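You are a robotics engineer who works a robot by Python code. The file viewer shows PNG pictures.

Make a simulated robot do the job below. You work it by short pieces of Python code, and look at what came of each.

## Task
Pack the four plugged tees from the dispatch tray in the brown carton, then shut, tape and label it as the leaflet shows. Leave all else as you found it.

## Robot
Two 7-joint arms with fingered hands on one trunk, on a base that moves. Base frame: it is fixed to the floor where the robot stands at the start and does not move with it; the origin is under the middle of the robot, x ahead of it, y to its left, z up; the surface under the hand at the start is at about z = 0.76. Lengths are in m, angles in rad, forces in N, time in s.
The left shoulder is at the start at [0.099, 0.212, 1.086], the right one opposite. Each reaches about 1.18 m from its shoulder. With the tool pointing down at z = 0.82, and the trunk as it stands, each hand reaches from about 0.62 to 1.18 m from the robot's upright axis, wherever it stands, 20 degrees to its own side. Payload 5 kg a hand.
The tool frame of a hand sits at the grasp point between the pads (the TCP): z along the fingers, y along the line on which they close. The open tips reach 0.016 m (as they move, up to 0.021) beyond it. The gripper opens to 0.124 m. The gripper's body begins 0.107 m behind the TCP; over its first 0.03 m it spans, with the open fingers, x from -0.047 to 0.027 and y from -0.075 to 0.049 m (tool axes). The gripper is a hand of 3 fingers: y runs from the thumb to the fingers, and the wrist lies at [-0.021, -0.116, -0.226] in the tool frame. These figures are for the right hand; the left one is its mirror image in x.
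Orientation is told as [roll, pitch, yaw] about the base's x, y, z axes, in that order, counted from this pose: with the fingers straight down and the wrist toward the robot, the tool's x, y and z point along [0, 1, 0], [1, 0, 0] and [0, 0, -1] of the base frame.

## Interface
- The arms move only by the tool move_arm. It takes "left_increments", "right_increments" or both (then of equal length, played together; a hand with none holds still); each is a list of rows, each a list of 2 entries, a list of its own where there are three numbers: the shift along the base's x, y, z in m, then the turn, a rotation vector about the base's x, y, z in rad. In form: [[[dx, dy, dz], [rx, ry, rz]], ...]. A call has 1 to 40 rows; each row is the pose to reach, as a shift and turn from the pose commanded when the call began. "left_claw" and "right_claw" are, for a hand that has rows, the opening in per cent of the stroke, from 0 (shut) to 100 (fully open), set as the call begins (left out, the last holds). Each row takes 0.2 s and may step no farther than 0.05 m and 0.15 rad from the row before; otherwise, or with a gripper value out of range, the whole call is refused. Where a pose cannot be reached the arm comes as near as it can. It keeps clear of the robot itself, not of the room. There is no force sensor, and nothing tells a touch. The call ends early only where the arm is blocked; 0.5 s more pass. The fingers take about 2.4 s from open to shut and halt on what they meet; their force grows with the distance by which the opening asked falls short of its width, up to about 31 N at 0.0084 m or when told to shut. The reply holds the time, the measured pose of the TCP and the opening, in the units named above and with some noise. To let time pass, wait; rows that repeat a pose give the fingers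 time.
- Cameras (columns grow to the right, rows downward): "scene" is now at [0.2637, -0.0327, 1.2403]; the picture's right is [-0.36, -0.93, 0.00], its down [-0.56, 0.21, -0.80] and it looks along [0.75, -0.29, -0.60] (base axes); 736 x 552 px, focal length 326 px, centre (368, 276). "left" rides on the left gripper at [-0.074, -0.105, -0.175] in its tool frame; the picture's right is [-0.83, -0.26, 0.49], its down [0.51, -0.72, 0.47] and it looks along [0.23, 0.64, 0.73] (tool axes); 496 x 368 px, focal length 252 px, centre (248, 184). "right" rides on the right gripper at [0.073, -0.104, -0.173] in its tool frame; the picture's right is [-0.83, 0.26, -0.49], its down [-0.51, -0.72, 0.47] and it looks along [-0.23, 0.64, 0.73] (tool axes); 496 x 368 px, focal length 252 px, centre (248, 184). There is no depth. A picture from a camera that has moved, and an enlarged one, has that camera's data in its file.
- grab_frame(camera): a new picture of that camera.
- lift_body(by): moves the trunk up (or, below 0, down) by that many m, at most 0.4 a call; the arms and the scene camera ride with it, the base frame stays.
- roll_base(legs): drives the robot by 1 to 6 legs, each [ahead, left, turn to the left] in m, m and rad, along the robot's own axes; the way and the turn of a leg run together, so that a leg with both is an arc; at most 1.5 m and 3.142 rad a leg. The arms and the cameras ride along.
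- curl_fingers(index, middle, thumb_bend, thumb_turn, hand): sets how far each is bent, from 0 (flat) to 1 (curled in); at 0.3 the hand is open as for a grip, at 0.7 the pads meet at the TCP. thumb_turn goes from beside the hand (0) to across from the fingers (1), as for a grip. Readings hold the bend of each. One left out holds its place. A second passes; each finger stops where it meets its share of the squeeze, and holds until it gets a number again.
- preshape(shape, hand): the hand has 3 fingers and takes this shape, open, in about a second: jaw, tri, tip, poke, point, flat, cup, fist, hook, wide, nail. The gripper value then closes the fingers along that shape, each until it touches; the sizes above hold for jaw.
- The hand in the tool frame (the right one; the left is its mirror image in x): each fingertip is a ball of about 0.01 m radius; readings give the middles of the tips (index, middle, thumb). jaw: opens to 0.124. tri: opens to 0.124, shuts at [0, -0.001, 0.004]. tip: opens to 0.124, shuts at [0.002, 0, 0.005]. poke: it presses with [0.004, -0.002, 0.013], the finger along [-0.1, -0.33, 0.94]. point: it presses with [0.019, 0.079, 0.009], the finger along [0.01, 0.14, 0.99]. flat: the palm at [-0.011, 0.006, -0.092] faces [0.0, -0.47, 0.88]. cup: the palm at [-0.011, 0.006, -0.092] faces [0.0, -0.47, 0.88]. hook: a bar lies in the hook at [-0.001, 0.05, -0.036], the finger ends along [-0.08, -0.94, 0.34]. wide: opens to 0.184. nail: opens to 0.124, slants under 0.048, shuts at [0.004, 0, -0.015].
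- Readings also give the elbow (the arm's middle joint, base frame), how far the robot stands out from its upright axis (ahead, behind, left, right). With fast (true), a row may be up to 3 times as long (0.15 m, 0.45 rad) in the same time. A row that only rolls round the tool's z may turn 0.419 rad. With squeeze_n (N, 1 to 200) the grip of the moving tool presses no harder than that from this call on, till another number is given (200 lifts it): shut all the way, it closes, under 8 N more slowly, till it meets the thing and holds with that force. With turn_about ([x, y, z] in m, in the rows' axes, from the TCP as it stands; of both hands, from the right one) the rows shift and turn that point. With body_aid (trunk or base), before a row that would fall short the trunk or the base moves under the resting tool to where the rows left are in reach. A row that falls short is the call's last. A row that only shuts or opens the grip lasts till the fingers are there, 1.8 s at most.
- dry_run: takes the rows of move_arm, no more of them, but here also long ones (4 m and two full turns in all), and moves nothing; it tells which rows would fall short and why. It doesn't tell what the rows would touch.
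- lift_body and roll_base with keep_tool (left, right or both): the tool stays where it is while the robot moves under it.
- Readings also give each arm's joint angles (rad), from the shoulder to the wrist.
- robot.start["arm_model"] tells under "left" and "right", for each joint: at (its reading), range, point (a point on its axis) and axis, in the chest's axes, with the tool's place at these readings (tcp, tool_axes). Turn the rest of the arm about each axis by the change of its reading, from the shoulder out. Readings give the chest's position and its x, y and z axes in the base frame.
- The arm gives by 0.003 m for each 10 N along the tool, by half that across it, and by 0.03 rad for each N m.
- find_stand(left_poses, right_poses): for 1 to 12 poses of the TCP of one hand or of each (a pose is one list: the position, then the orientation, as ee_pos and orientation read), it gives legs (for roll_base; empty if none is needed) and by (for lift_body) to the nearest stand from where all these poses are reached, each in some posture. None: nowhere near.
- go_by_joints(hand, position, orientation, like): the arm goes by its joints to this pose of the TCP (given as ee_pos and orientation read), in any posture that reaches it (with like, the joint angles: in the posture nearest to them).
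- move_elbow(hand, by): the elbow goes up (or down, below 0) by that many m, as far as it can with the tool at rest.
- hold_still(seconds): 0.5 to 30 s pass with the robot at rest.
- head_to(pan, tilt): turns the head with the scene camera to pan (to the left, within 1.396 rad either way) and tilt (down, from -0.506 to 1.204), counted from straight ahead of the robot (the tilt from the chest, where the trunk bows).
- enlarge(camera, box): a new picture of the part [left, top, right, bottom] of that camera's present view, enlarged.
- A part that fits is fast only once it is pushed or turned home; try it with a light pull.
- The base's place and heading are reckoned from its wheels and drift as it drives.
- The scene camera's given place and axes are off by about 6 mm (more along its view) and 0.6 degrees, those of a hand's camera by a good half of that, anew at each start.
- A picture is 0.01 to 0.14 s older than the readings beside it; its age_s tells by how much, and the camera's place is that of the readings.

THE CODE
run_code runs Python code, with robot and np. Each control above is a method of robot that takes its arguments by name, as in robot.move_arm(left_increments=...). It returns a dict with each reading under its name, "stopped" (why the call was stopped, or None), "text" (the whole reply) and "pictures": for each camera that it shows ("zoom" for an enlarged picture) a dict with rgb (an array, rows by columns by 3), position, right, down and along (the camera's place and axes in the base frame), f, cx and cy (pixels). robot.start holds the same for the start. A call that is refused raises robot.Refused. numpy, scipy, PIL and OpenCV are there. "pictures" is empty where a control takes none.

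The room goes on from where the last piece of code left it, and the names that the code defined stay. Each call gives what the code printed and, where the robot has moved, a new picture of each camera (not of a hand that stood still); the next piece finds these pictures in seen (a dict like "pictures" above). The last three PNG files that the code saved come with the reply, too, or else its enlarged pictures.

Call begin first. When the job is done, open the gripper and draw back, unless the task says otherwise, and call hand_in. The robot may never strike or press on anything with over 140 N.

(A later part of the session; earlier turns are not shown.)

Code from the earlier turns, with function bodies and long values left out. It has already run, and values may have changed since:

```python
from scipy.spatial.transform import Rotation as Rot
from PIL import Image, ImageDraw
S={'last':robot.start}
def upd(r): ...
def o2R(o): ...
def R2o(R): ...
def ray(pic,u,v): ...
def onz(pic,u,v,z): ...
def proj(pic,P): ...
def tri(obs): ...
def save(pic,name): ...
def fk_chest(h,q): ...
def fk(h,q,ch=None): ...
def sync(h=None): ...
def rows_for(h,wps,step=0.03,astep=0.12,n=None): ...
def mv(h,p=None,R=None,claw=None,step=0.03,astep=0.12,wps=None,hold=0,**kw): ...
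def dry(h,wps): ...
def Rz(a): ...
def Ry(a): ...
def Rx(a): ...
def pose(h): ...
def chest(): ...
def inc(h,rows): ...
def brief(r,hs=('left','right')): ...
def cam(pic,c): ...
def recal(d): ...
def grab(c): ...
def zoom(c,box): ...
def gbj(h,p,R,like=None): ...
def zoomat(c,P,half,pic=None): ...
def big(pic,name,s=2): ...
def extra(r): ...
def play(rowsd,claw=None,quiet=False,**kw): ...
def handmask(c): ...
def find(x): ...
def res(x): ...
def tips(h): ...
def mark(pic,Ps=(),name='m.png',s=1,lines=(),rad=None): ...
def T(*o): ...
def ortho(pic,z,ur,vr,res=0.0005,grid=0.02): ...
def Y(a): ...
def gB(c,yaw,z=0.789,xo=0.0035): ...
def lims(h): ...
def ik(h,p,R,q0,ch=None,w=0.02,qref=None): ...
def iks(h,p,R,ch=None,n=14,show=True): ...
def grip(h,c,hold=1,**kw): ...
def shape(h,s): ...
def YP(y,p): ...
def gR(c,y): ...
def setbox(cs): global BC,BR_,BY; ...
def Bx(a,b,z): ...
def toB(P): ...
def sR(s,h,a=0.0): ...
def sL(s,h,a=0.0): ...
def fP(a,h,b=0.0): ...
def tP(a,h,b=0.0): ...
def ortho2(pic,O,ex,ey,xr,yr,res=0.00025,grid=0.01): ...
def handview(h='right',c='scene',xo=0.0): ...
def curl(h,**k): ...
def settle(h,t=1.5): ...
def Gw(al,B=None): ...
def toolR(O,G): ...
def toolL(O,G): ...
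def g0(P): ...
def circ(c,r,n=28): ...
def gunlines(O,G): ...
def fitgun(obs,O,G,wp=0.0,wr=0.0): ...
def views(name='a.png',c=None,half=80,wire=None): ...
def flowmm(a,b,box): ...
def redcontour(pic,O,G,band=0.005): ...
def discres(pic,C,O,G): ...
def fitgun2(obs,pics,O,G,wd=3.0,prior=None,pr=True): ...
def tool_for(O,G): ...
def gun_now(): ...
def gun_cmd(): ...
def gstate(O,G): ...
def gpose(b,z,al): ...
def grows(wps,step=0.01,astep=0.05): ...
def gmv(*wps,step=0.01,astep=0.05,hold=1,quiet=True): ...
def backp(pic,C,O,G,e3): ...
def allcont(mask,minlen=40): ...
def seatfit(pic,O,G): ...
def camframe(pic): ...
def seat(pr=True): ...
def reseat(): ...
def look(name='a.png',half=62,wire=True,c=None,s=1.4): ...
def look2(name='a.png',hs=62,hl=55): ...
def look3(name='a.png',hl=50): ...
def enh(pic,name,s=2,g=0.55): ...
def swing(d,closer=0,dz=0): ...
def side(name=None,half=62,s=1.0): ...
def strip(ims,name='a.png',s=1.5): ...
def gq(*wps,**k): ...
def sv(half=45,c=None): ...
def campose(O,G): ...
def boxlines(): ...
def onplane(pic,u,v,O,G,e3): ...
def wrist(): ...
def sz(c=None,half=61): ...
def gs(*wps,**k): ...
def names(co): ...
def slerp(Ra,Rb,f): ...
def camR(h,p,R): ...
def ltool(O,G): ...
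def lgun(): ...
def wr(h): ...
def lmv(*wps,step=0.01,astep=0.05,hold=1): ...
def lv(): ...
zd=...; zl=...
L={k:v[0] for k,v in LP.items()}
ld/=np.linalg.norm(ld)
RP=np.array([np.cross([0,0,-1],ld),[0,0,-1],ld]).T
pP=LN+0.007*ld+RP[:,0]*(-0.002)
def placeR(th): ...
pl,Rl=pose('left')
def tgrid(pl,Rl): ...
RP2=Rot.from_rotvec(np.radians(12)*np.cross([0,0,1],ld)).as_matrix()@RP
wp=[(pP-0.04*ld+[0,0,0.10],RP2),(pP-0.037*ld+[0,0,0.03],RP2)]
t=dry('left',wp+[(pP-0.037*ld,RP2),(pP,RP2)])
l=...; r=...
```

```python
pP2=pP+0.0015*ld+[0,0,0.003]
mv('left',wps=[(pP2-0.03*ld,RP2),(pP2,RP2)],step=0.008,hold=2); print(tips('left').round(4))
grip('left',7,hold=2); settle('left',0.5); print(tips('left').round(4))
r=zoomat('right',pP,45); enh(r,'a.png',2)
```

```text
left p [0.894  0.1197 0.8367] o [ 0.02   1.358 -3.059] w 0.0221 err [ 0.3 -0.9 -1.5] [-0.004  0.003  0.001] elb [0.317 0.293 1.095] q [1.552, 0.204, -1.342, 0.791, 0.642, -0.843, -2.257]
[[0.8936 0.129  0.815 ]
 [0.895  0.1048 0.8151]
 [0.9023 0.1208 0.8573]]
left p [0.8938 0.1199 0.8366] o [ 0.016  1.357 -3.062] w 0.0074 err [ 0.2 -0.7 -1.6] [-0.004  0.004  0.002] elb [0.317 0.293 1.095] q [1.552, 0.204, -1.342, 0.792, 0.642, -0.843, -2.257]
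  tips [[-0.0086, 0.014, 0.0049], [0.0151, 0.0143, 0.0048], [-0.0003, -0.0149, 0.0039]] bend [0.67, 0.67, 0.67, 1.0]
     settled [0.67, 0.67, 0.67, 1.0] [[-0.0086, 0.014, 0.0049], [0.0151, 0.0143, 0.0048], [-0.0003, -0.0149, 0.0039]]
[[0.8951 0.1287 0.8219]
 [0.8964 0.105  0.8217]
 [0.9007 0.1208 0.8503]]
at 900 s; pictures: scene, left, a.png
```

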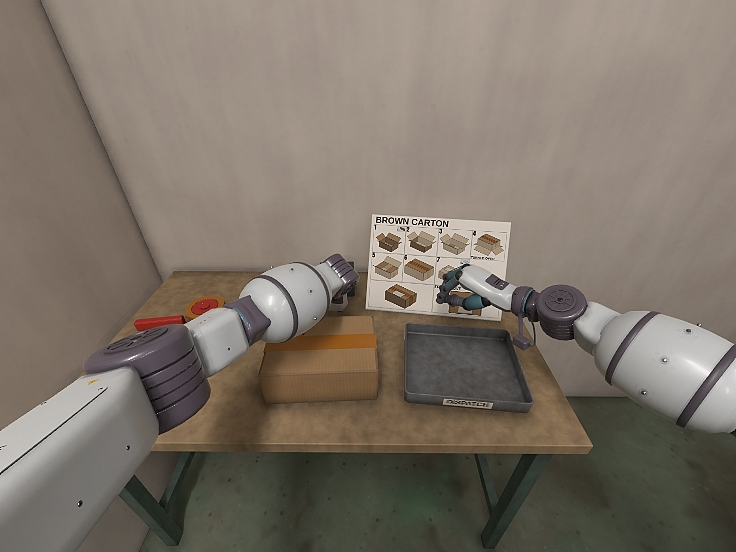

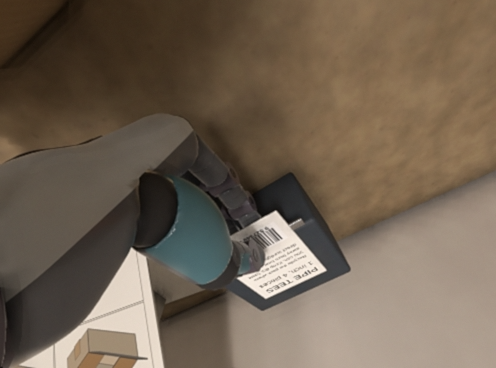

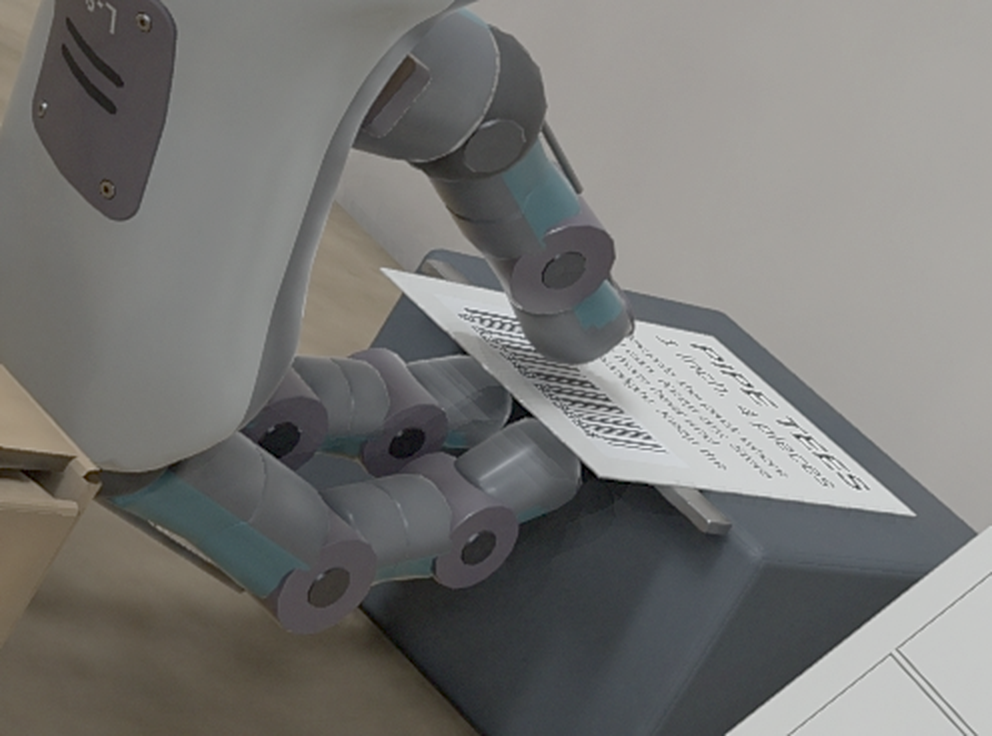

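```python
grip('left',0,hold=3,squeeze_n=10); settle('left',1.0); print(tips('left').round(4),S['last']['left_grip_width'])
r=zoomat('right',pP,45); enh(r,'a.png',2)
```

```text
left p [0.8939 0.12   0.8367] o [ 0.016  1.357 -3.062] w 0.0001 err [ 0.3 -0.6 -1.5] [-0.004  0.004  0.002] elb [0.317 0.293 1.095] q [1.552, 0.204, -1.342, 0.792, 0.642, -0.843, -2.257]
  tips [[-0.0077, 0.006, 0.0054], [0.0159, 0.0076, 0.0041], [0.0004, -0.0085, 0.0029]] bend [0.71, 0.71, 0.7, 1.0]
     settled [0.71, 0.71, 0.7, 1.0] [[-0.0077, 0.006, 0.0054], [0.0156, 0.0064, 0.0036], [0.0004, -0.0085, 0.0029]]
[[0.8973 0.1279 0.8297]
 [0.8969 0.1046 0.8297]
 [0.8984 0.1199 0.8444]] 0.0001
at 902 s; pictures: scene, left, a.png
```

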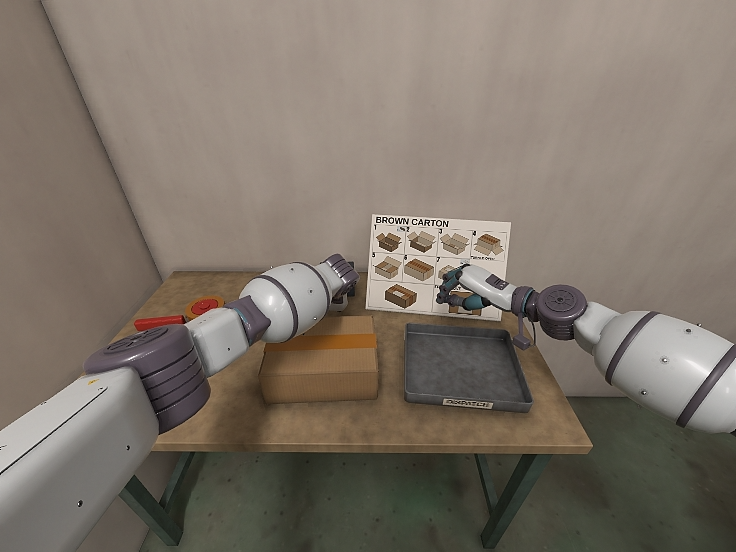

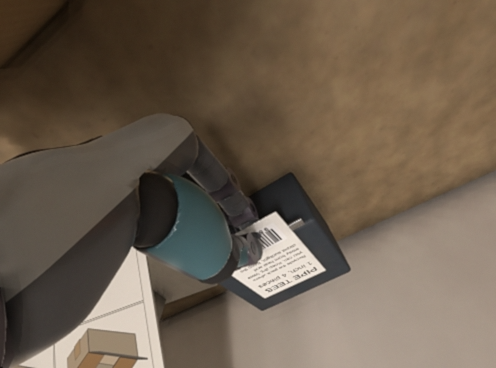

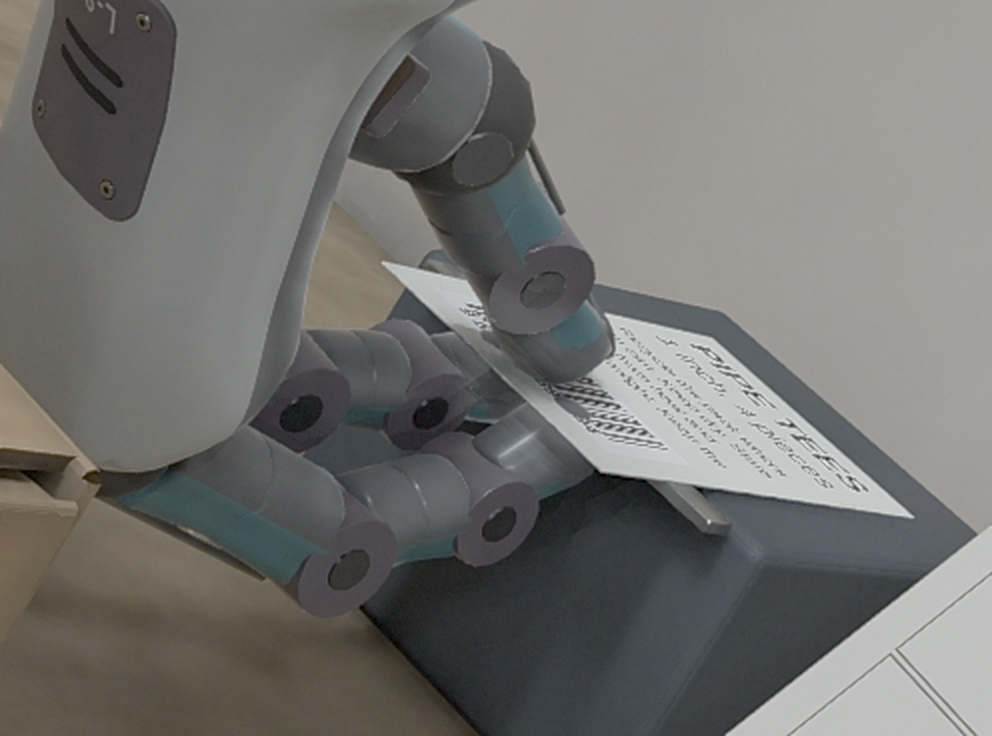

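```python
mv('left',pP2-0.008*ld+[0,0,0.012],RP2,step=0.003,hold=1)
ims=[zoomat('right',pP+[0.02,0,0.01],55)['rgb'].astype(np.uint8)]
mv('left',pP2-0.02*ld+[0,0,0.04],RP2,step=0.006,hold=1); print(S['last']['left_fingertips'])
ims.append(zoomat('right',pP+[0.02,0,0.01],55)['rgb'].astype(np.uint8)); strip(ims)
```

```text
left p [0.8865 0.1203 0.849 ] o [ 0.015  1.357 -3.064] w 0.0001 err [ 0.8  0.2 -1.2] [-0.003  0.004  0.001] elb [0.319 0.308 1.096] q [1.555, 0.234, -1.34, 0.862, 0.632, -0.881, -2.232]
left p [0.8738 0.1202 0.8767] o [ 0.016  1.357 -3.062] w 0.0001 err [ 0.1  0.7 -1.5] [-0.004  0.004  0.002] elb [0.32  0.328 1.111] q [1.576, 0.284, -1.358, 0.974, 0.639, -0.942, -2.192]
[[-0.0077, 0.006, 0.0054], [0.0156, 0.0064, 0.0036], [0.0004, -0.0085, 0.0029]]
at 905 s; pictures: scene, left, a.png
```

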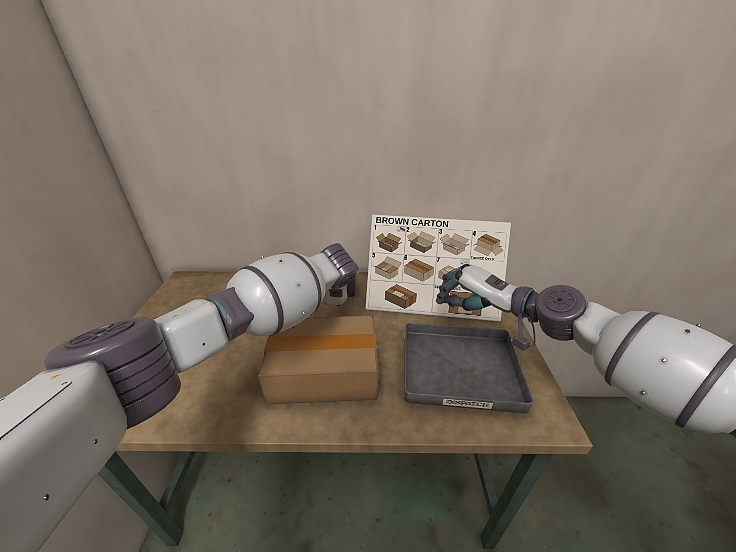

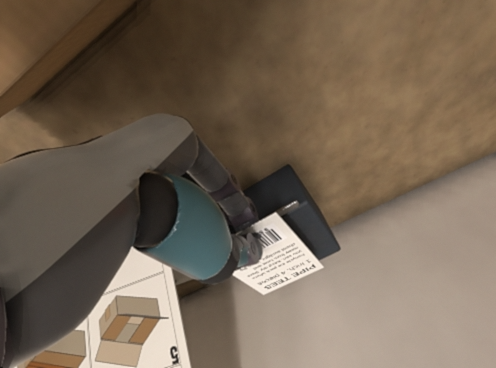

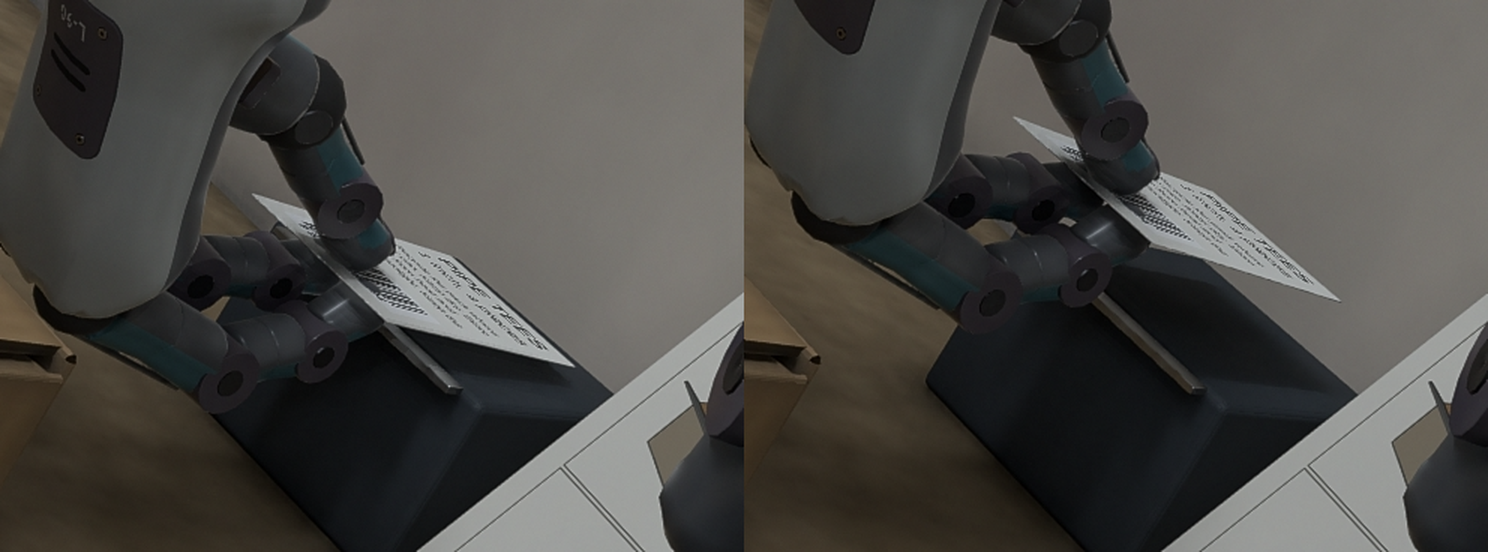

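```python
def palmR(yaw,pit): return Rz(np.radians(yaw))@Ry(np.radians(pit))@np.array([[0,-1,0],[0,0,-1],[1,0,0.]]).T
print(np.abs(palmR(-86.5,40)-placeR(40)).max())
wp=[(np.array([0.82,0.13,1.0]),RP2),(np.array([0.72,0.16,1.05]),palmR(-5,42)),(np.array([0.62,0.17,1.04]),palmR(-45,45)),(Bx(-0.047,0.03,1.0),placeR(45))]
t=dry('left',wp+[(Bx(-0.047,0.025,0.93),placeR(45))]); print(t)
if t.startswith('every'):
    mv('left',wps=wp,step=0.025,astep=0.09,hold=2); print(S['last']['left_fingertips'])
    pl,Rl=pose('left'); c=pl+Rl@[0,-0.01,0.05]
    zs=zoomat('scene',c,62); zr=zoomat('right',c,70); zl=zoomat('left',c,75)
    enh(zs,'a.png',1.5); enh(zr,'b.png',2); enh(zl,'c.png',2)
```

```text
2.220446049250313e-16
left hand would fall short: row 8, 9, 10, 11 (row 8: joint 7 at its end (1 is at the shoulder); short by 0.026 m and 0.244 rad; another posture of the arm reaches the last pose; with body_aid the robot looks for a place from which the rows are in reach)
left fingertips at the last pose, as now bent (base frame): [[0.588, 0.0, 0.921], [0.565, 0.006, 0.921], [0.579, -0.007, 0.933]]
at 905 s; pictures: scene
```

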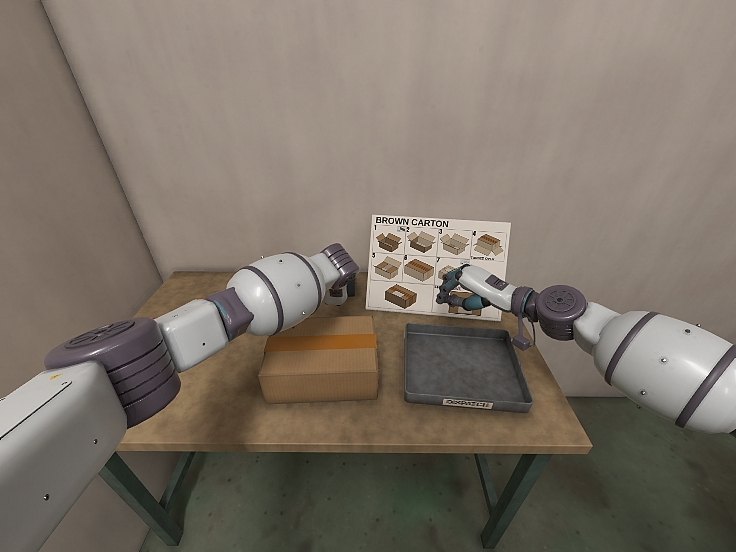

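```python
mv('left',wps=[(np.array([0.83,0.14,0.98]),RP2),(np.array([0.76,0.2,1.08]),palmR(-25,5))],step=0.025,astep=0.09,hold=1)
q1=np.array(S['last']['left_joint angles']); pD,RD=Bx(-0.047,0.04,1.03),placeR(40)
q2,e,m,_=ik('left',pD,RD,[1.92,0.83,-1.74,1.7,-1.49,1.19,-0.67]); print(q2.round(2),e,m)
for f_ in np.linspace(0,1,7):
    P,Q,_,_=fk('left',q1+(q2-q1)*f_,chest()); print(P.round(2),(P+Q@[0,0,0.11]).round(2))
```

```text
left p [0.7618 0.1991 1.0791] o [-0.034  1.481  2.673] w 0.0001 err [ 1.8 -0.9 -0.9] [0.004 0.001 0.002] elb [0.217 0.553 1.185] q [1.655, 0.817, -1.264, 1.641, 1.03, -0.878, -2.697]
[ 2.01  0.87 -1.66  1.73 -1.42  1.32 -0.68] 5.142062141132099e-06 0.6830663601406859
[0.76 0.2  1.08] [0.86 0.15 1.07]
[0.79 0.18 1.19] [0.88 0.13 1.23]
[0.76 0.12 1.28] [0.82 0.06 1.34]
[0.68 0.05 1.29] [ 0.71 -0.04  1.35]
[0.6  0.01 1.22] [ 0.61 -0.09  1.26]
[0.56 0.05 1.11] [ 0.55 -0.06  1.1 ]
[0.56 0.16 1.03] [0.56 0.08 0.96]
at 908 s; pictures: scene, left
```

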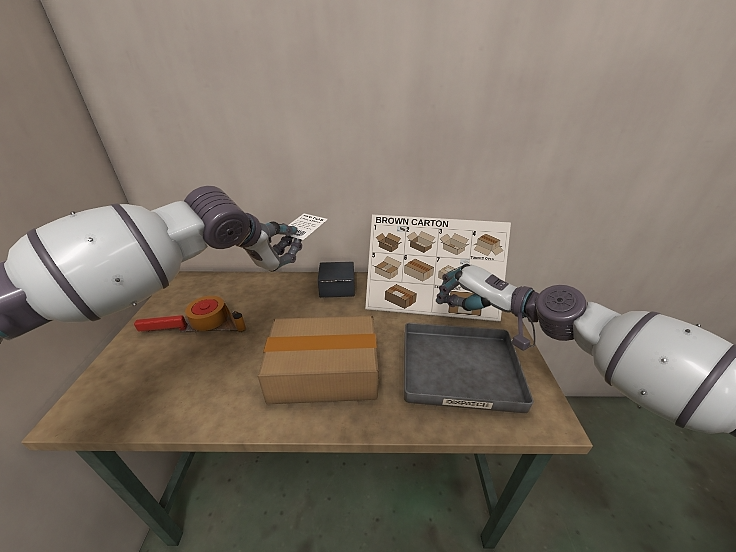

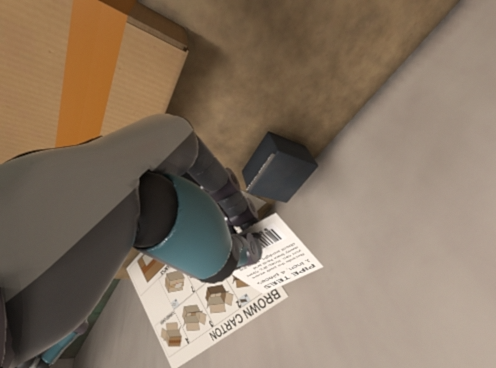

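```python
try:
    gbj('left',pD,RD,like=q2)
except robot.Refused as e_:
    print('refused',e_)
print(S['last']['left_fingertips'])
pl,Rl=pose('left'); c=pl+Rl@[0,-0.01,0.05]
zs=zoomat('scene',c,62); zr=zoomat('right',c,70); zl=zoomat('left',c,75)
enh(zs,'a.png',1.5); enh(zr,'b.png',2); enh(zl,'c.png',2)
```

```text
refused it found no way there; nothing moved
[[-0.0077, 0.006, 0.0054], [0.0161, 0.008, 0.004], [0.0006, -0.0096, 0.0031]]
at 908 s; pictures: scene, a.png, b.png, c.png
```

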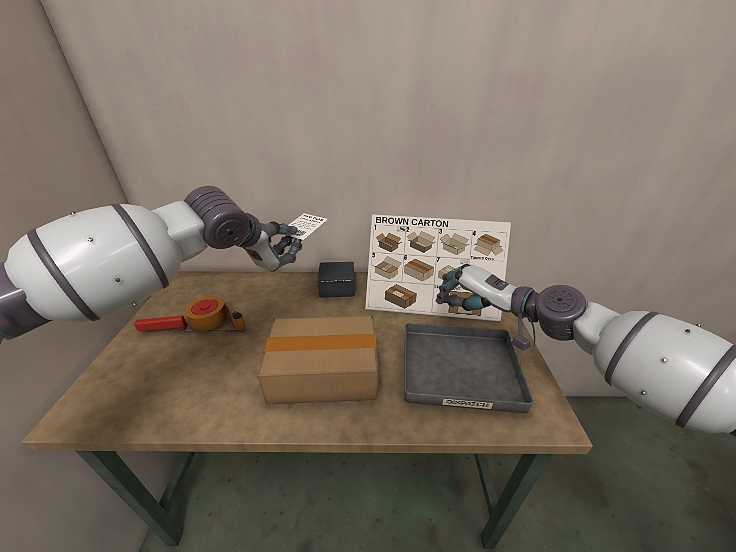

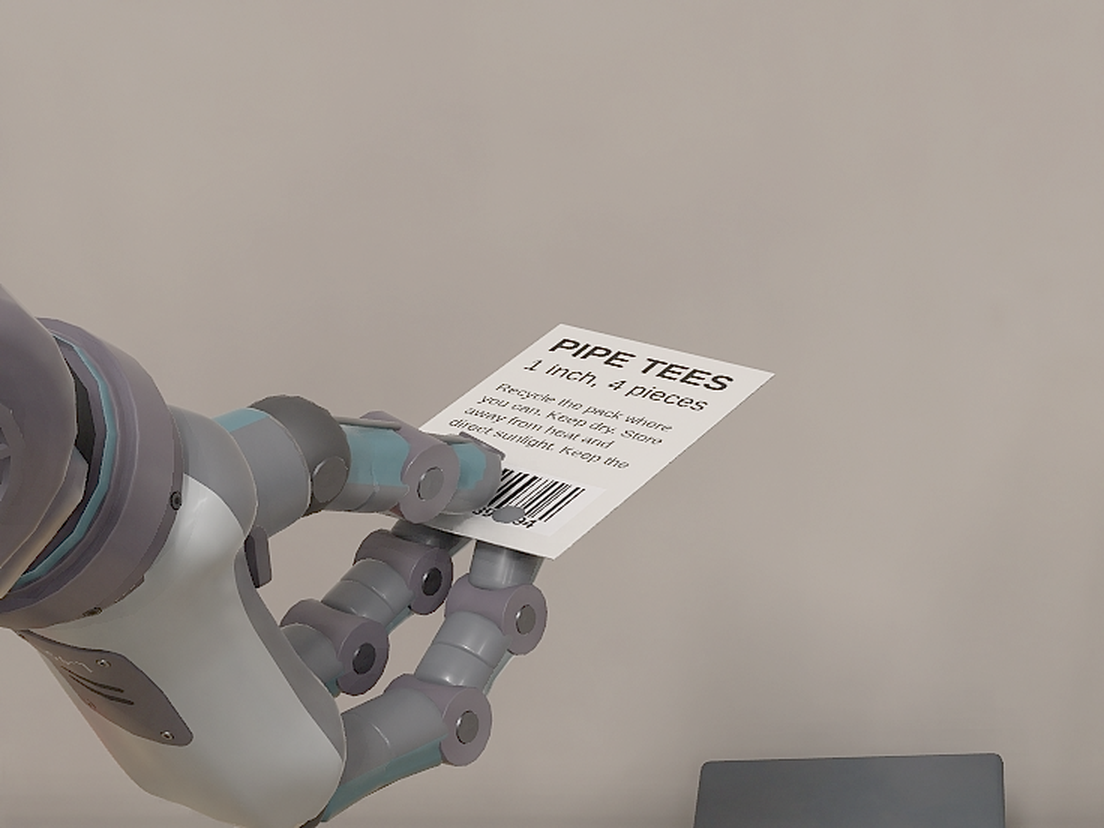

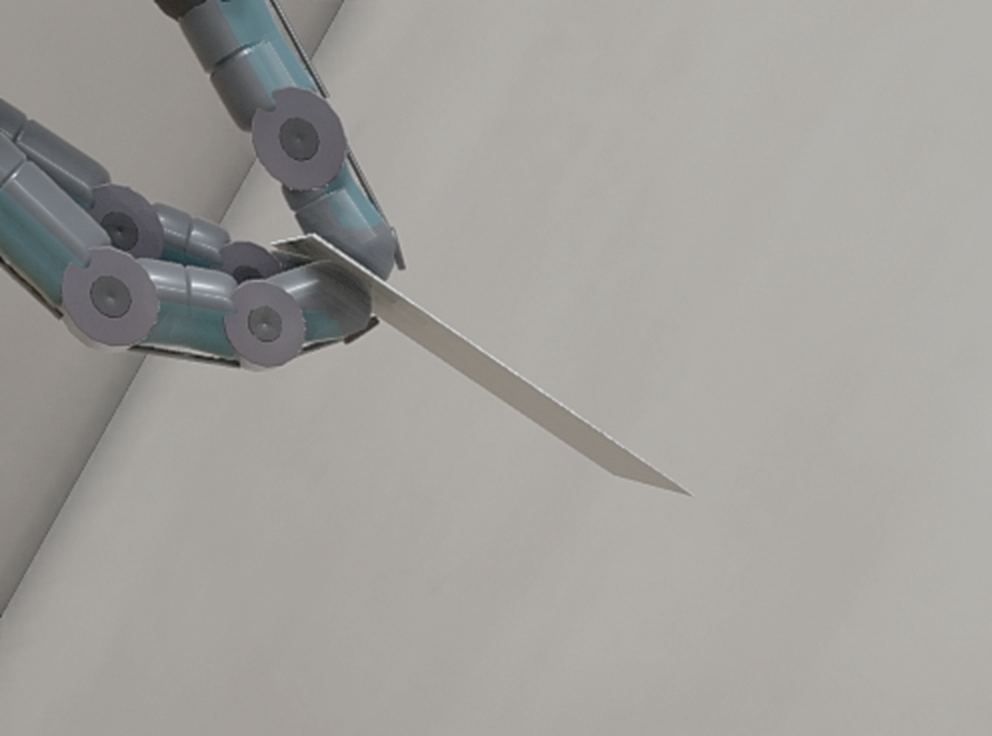

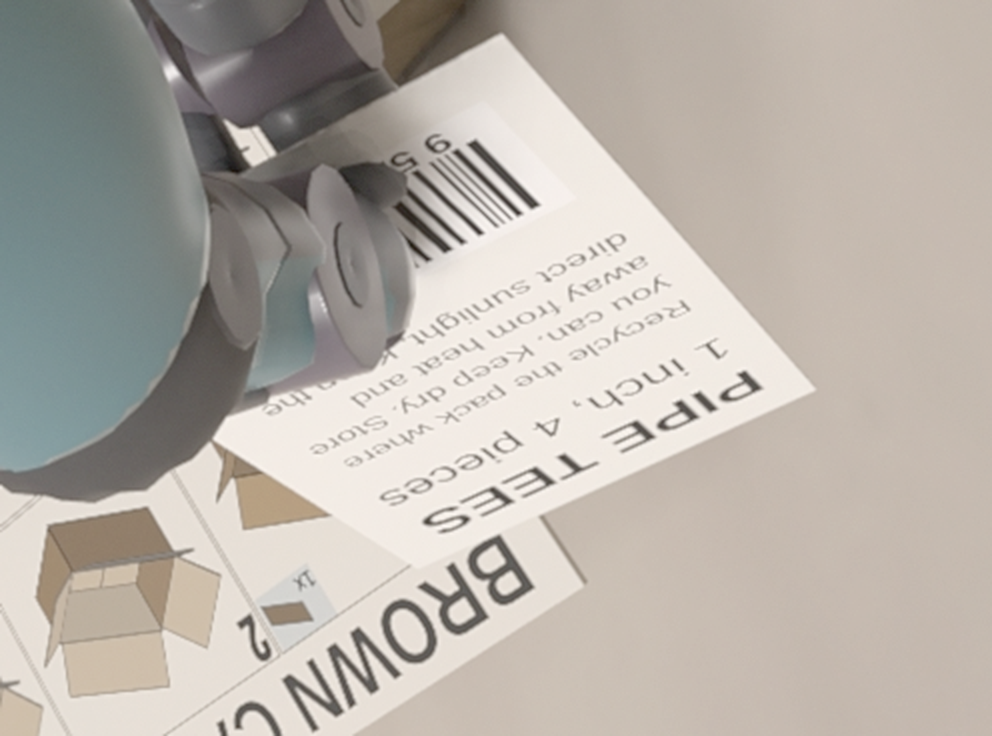

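```python
pl,Rl=pose('left')
C={'FL':T((zs,1.5,562,324),(zr,2,613,473)),'FR':T((zs,1.5,776,374),(zr,2,692,496)),'NR':T((zs,1.5,554,559),(zr,2,313,235)),'NL':T((zl,2,501,33),(zr,2,272,243))}
for k,v in C.items(): print(k,(Rl.T@(v[0]-pl)).round(4),v[1])
q1=np.array(S['last']['left_joint angles']); ch=chest(); P1,Q1,_,_=fk('left',q1,ch)
wp=[]
for f_ in np.linspace(0,1,13)[1:-1]:
    P,Q,_,_=fk('left',q1+(q2-q1)*f_,ch); wp.append((P+[0,0.05*np.sin(np.pi*f_),-0.06*np.sin(np.pi*f_)],Q))
wp.append((pD,RD))
print(dry('left',wp+[(Bx(-0.047,0.025,0.93),placeR(45))]))
```

```text
FL [-0.0348 -0.0161  0.1015] [0.0, 0.0]
FR [ 0.0406 -0.0145  0.1014] [0.5, 0.4]
NR [ 0.0395  0.0023 -0.0108] [0.5, 0.4]
NL [-0.0342  0.0014 -0.0108] [3.0, 1.3]
every row is in reach
left fingertips at the last pose, as now bent (base frame): [[0.588, 0.0, 0.921], [0.565, 0.007, 0.92], [0.578, -0.007, 0.933]]
at 908 s; pictures: scene
```

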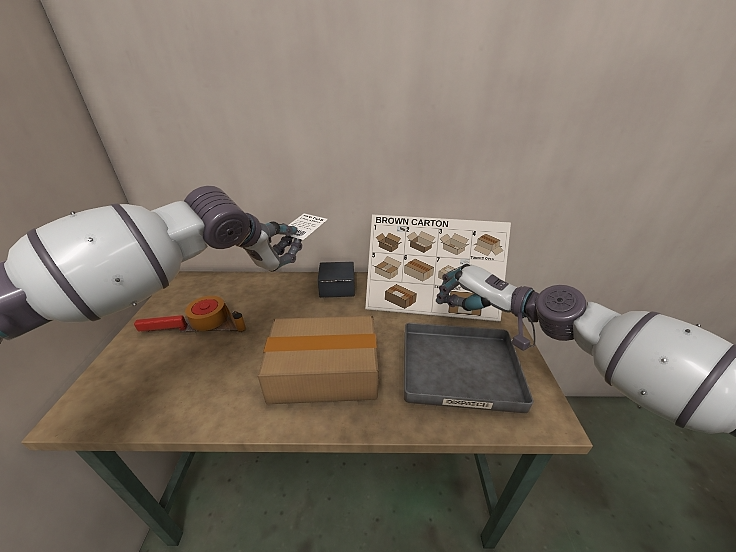

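```python
mv('left',wps=wp,step=0.025,astep=0.08,hold=2); print(S['ok'],S['last']['left_fingertips'])
pl,Rl=pose('left'); c=pl+Rl@[0,-0.01,0.05]
zs=zoomat('scene',c,62); zr=zoomat('right',c,70)
enh(zs,'a.png',1.5); enh(zr,'b.png',2)
```

```text
left p [0.5594 0.1646 1.0279] o [0.001 0.869 1.633] w 0.0001 err [ 0.2  0.1 -2.1] [0.004 0.001 0.   ] elb [0.225 0.524 1.435] q [2.47, 0.724, -2.313, 1.735, -1.07, 0.979, -0.805]
True [[-0.0077, 0.0073, 0.0054], [0.0157, 0.0079, 0.005], [0.0006, -0.0096, 0.0031]]
at 917 s; pictures: scene, left, a.png, b.png
```

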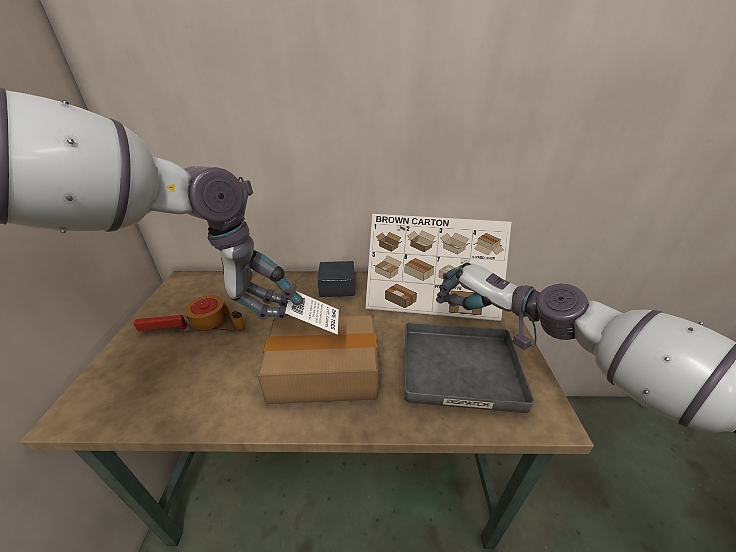

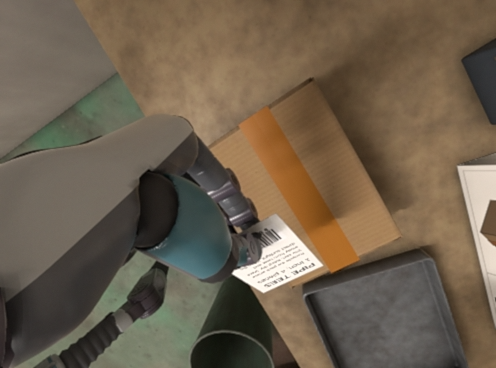

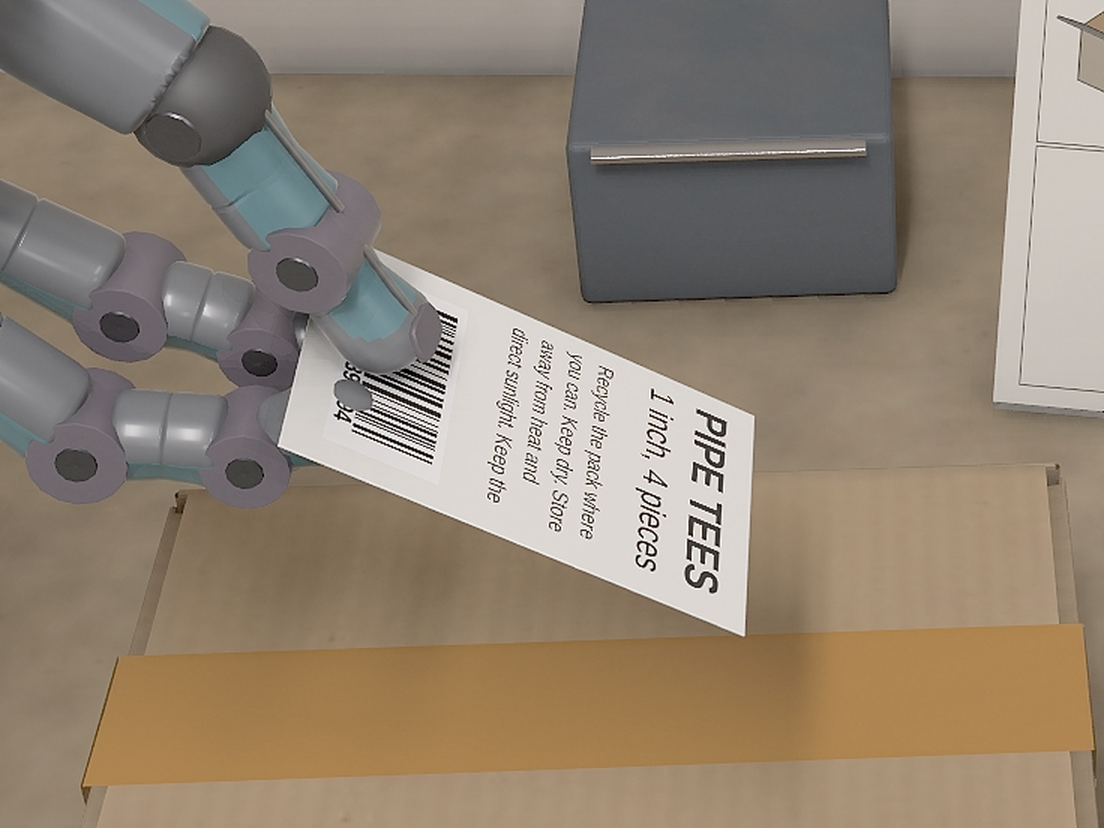

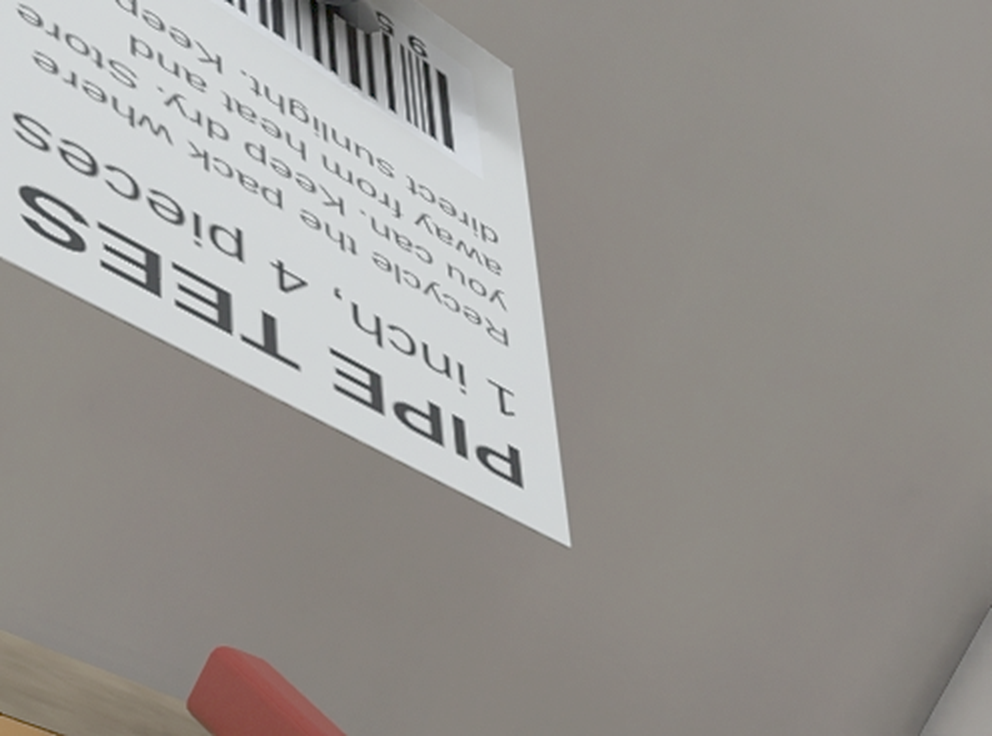

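```python
pv,Rv=np.array([0.655,-0.11,0.92]),YP(50,-32)
c=camR('right',pv,Rv); print(toB(c['position']),proj(c,Bx(-0.047,0,0.89)))
mv('right',pv,Rv,hold=1)
z=zoomat('scene',Bx(0,0,0.83),72); mark(z,[],'c.png',1.3,boxlines())
LFt=np.array([0.003,-0.0153,0.1015]); Lrot=np.radians(8.7)
def labpose(a,b,z,th):
    R=placeR(th+8.7); return Bx(a,b,z)-R@LFt,R
mv('left',*labpose(-0.047,-0.058,0.877,38),step=0.015,hold=2)
pl,Rl=pose('left'); c=pl+Rl@[0,-0.01,0.05]
zs=zoomat('scene',c,62); zr=zoomat('right',c,90)
enh(zs,'a.png',1.5); enh(zr,'b.png',2)
```

```text
[-0.1516 -0.3246  1.0156] [ 67.3933 105.4232]
right p [ 0.6558 -0.1106  0.9187] o [-0.002 -0.549  0.873] w 0.0001 err [ 0.8 -0.6 -1.3] [-0.008  0.005 -0.001] elb [ 0.189 -0.549  1.163] q [1.581, 0.904, -1.504, 1.6, 2.08, -0.195, -0.808]
left p [0.5647 0.1482 0.9387] o [0.    0.754 1.633] w 0.0001 err [ 1.5  0.7 -1.7] [0.002 0.    0.001] elb [0.262 0.508 1.365] q [2.276, 0.682, -2.189, 1.703, -1.312, 1.035, -0.644]
at 921 s; pictures: scene, right, left, c.png, a.png, b.png
```

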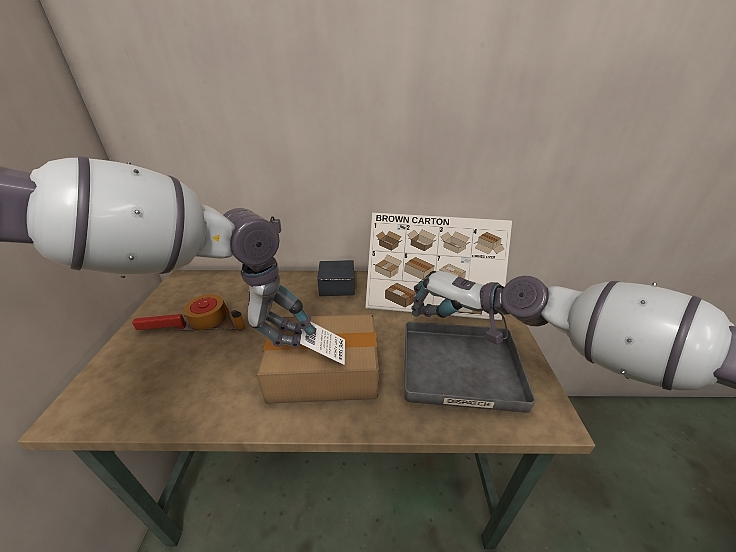

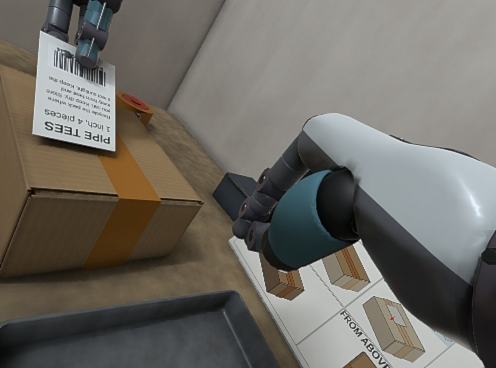

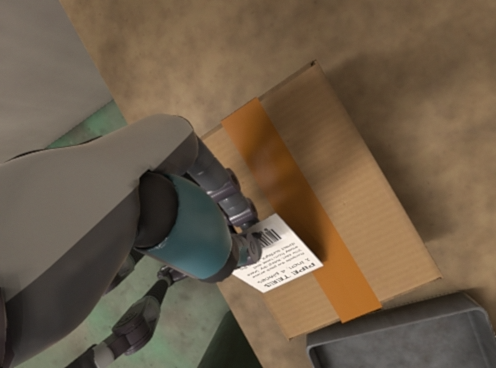

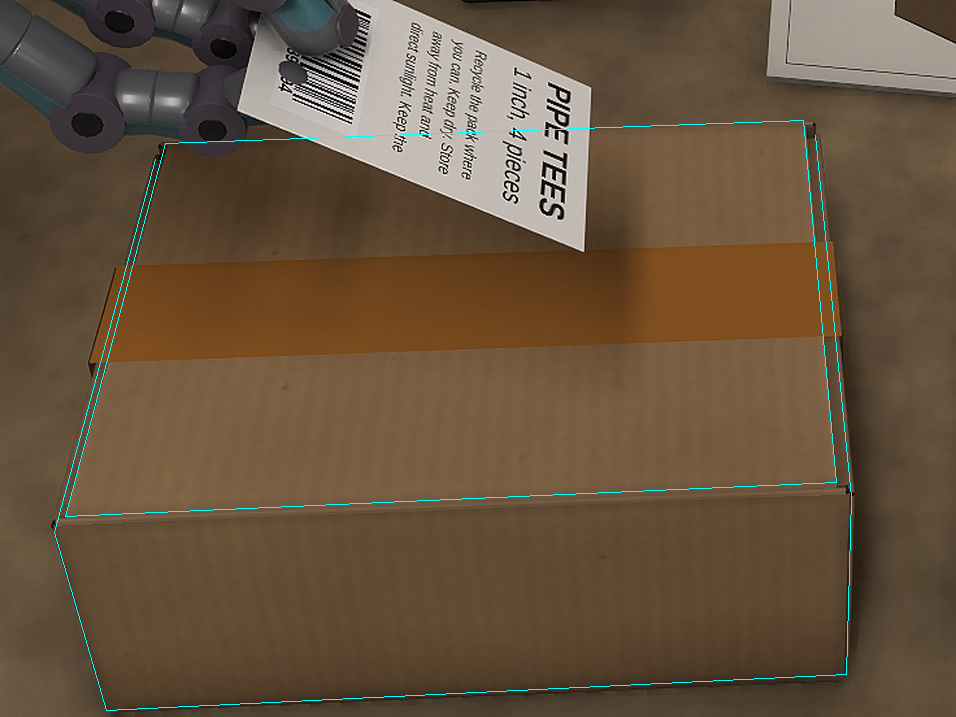

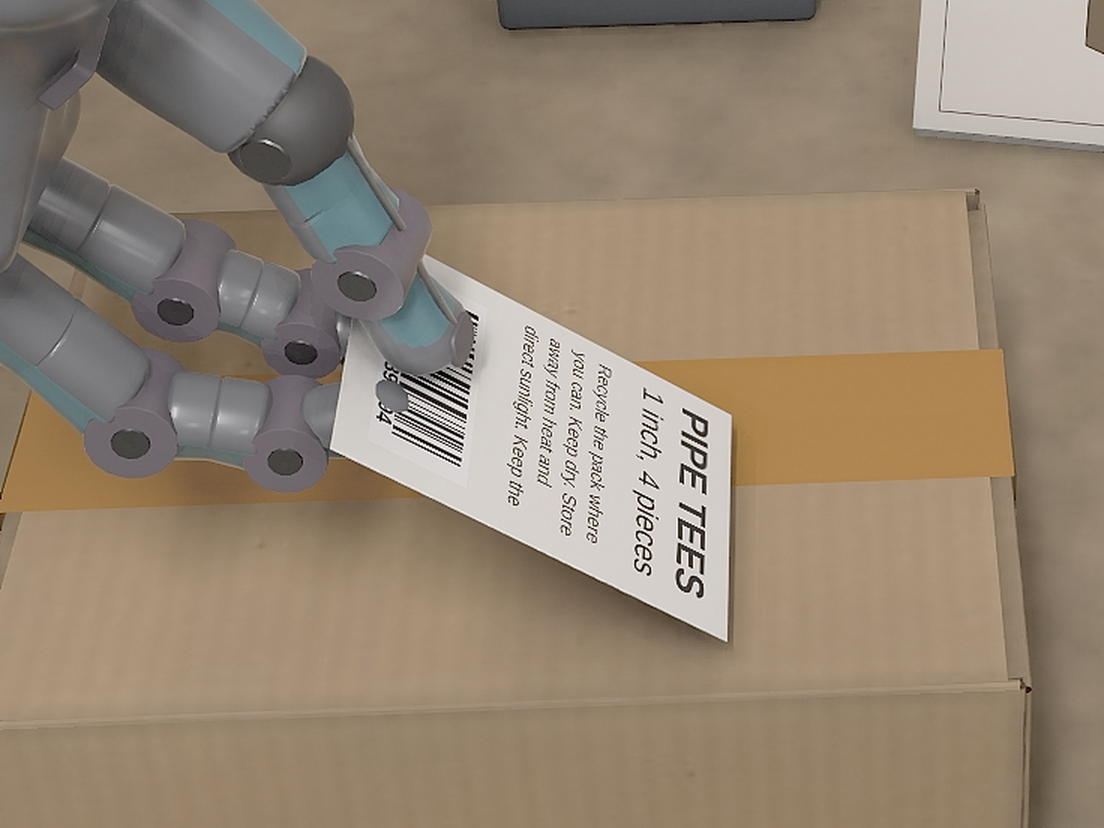

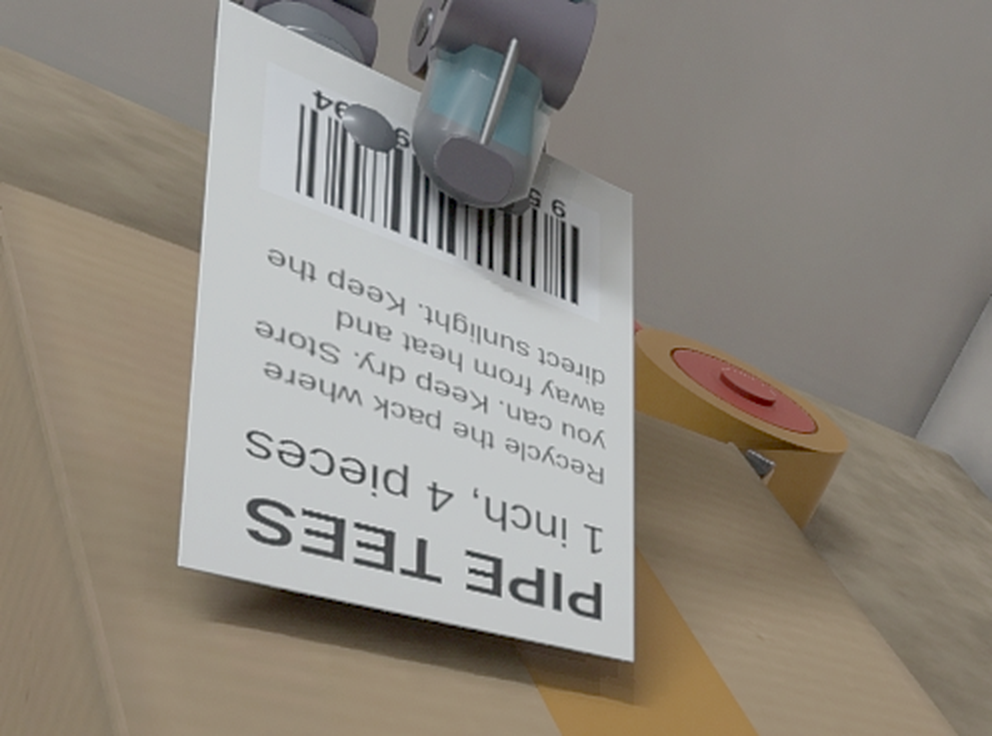

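```python
for k,s_,r_ in[('FL',(732,415),(633,661)),('FR',(727,642),(178,565)),('NR',(329,449),(219,-2))]:
    v=T((zs,1.5,*s_),(zr,2,*r_)); print(k,toB(v[0]).round(4),v[1])
for u,v in[(1002,349),(1015,475),(0,513),(1008,679),(10,719),(968,190)]: print(toB(onz(zs,u/1.5,v/1.5,0.865)).round(4))
```

```text
FL [-0.0087 -0.0596  0.8747] [0.5, 0.5]
FR [-0.0844 -0.0585  0.8737] [1.0, 1.2]
NR [-0.0842  0.0301  0.9452] [0.5, 0.6]
[ 0.0219 -0.1342  0.865 ]
[-0.0254 -0.1342  0.865 ]
[-0.0244  0.1319  0.865 ]
[-0.0927 -0.1273  0.865 ]
[-0.0917  0.1155  0.865 ]
[ 0.0893 -0.129   0.865 ]
at 921 s; pictures: none, as the robot has not moved
```

```python
mv('left',*labpose(-0.0475,-0.058,0.877,41),step=0.005,astep=0.03)
mv('left',*labpose(-0.0475,-0.058,0.8685,41),step=0.003,hold=2)
def two(): 
    zs=zoomat('scene',Bx(-0.047,0.01,0.89),62); zr=zoomat('right',Bx(-0.047,-0.01,0.90),100); S['zs'],S['zr']=zs,zr
    return np.hstack([zs['rgb'].astype(np.uint8),np.array(Image.fromarray(zr['rgb'].astype(np.uint8)).resize((744,552),Image.LANCZOS))])
a=two()
grip('left',10,hold=3); settle('left',0.5)
b=two(); Image.fromarray(np.vstack([a,b])).save('a.png')
```

```text
left p [0.5637 0.1432 0.9421] o [-0.003  0.694  1.63 ] w 0.0001 err [ 0.8 -0.8 -2.4] [ 0.009 -0.002  0.   ] elb [0.268 0.494 1.376] q [2.297, 0.649, -2.201, 1.707, -1.332, 1.072, -0.602]
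left p [0.5641 0.1457 0.9348] o [-0.003  0.697  1.63 ] w 0.0001 err [ 1.2  1.7 -1.2] [ 0.006 -0.002  0.   ] elb [0.269 0.493 1.373] q [2.285, 0.649, -2.203, 1.703, -1.34, 1.063, -0.602]
left p [0.5641 0.1457 0.9349] o [-0.005  0.696  1.628] w 0.0129 err [ 1.2  1.7 -1.1] [ 0.008 -0.003 -0.001] elb [0.269 0.493 1.373] q [2.285, 0.649, -2.203, 1.703, -1.34, 1.063, -0.602]
  tips [[-0.0081, 0.0166, 0.0047], [0.0151, 0.0161, 0.0047], [0.0002, -0.0171, 0.003]] bend [0.66, 0.66, 0.65, 1.0]
     settled [0.66, 0.66, 0.65, 1.0] [[-0.0081, 0.0166, 0.0047], [0.0151, 0.0161, 0.0047], [0.0002, -0.0171, 0.003]]
at 925 s; pictures: scene, left, a.png
```

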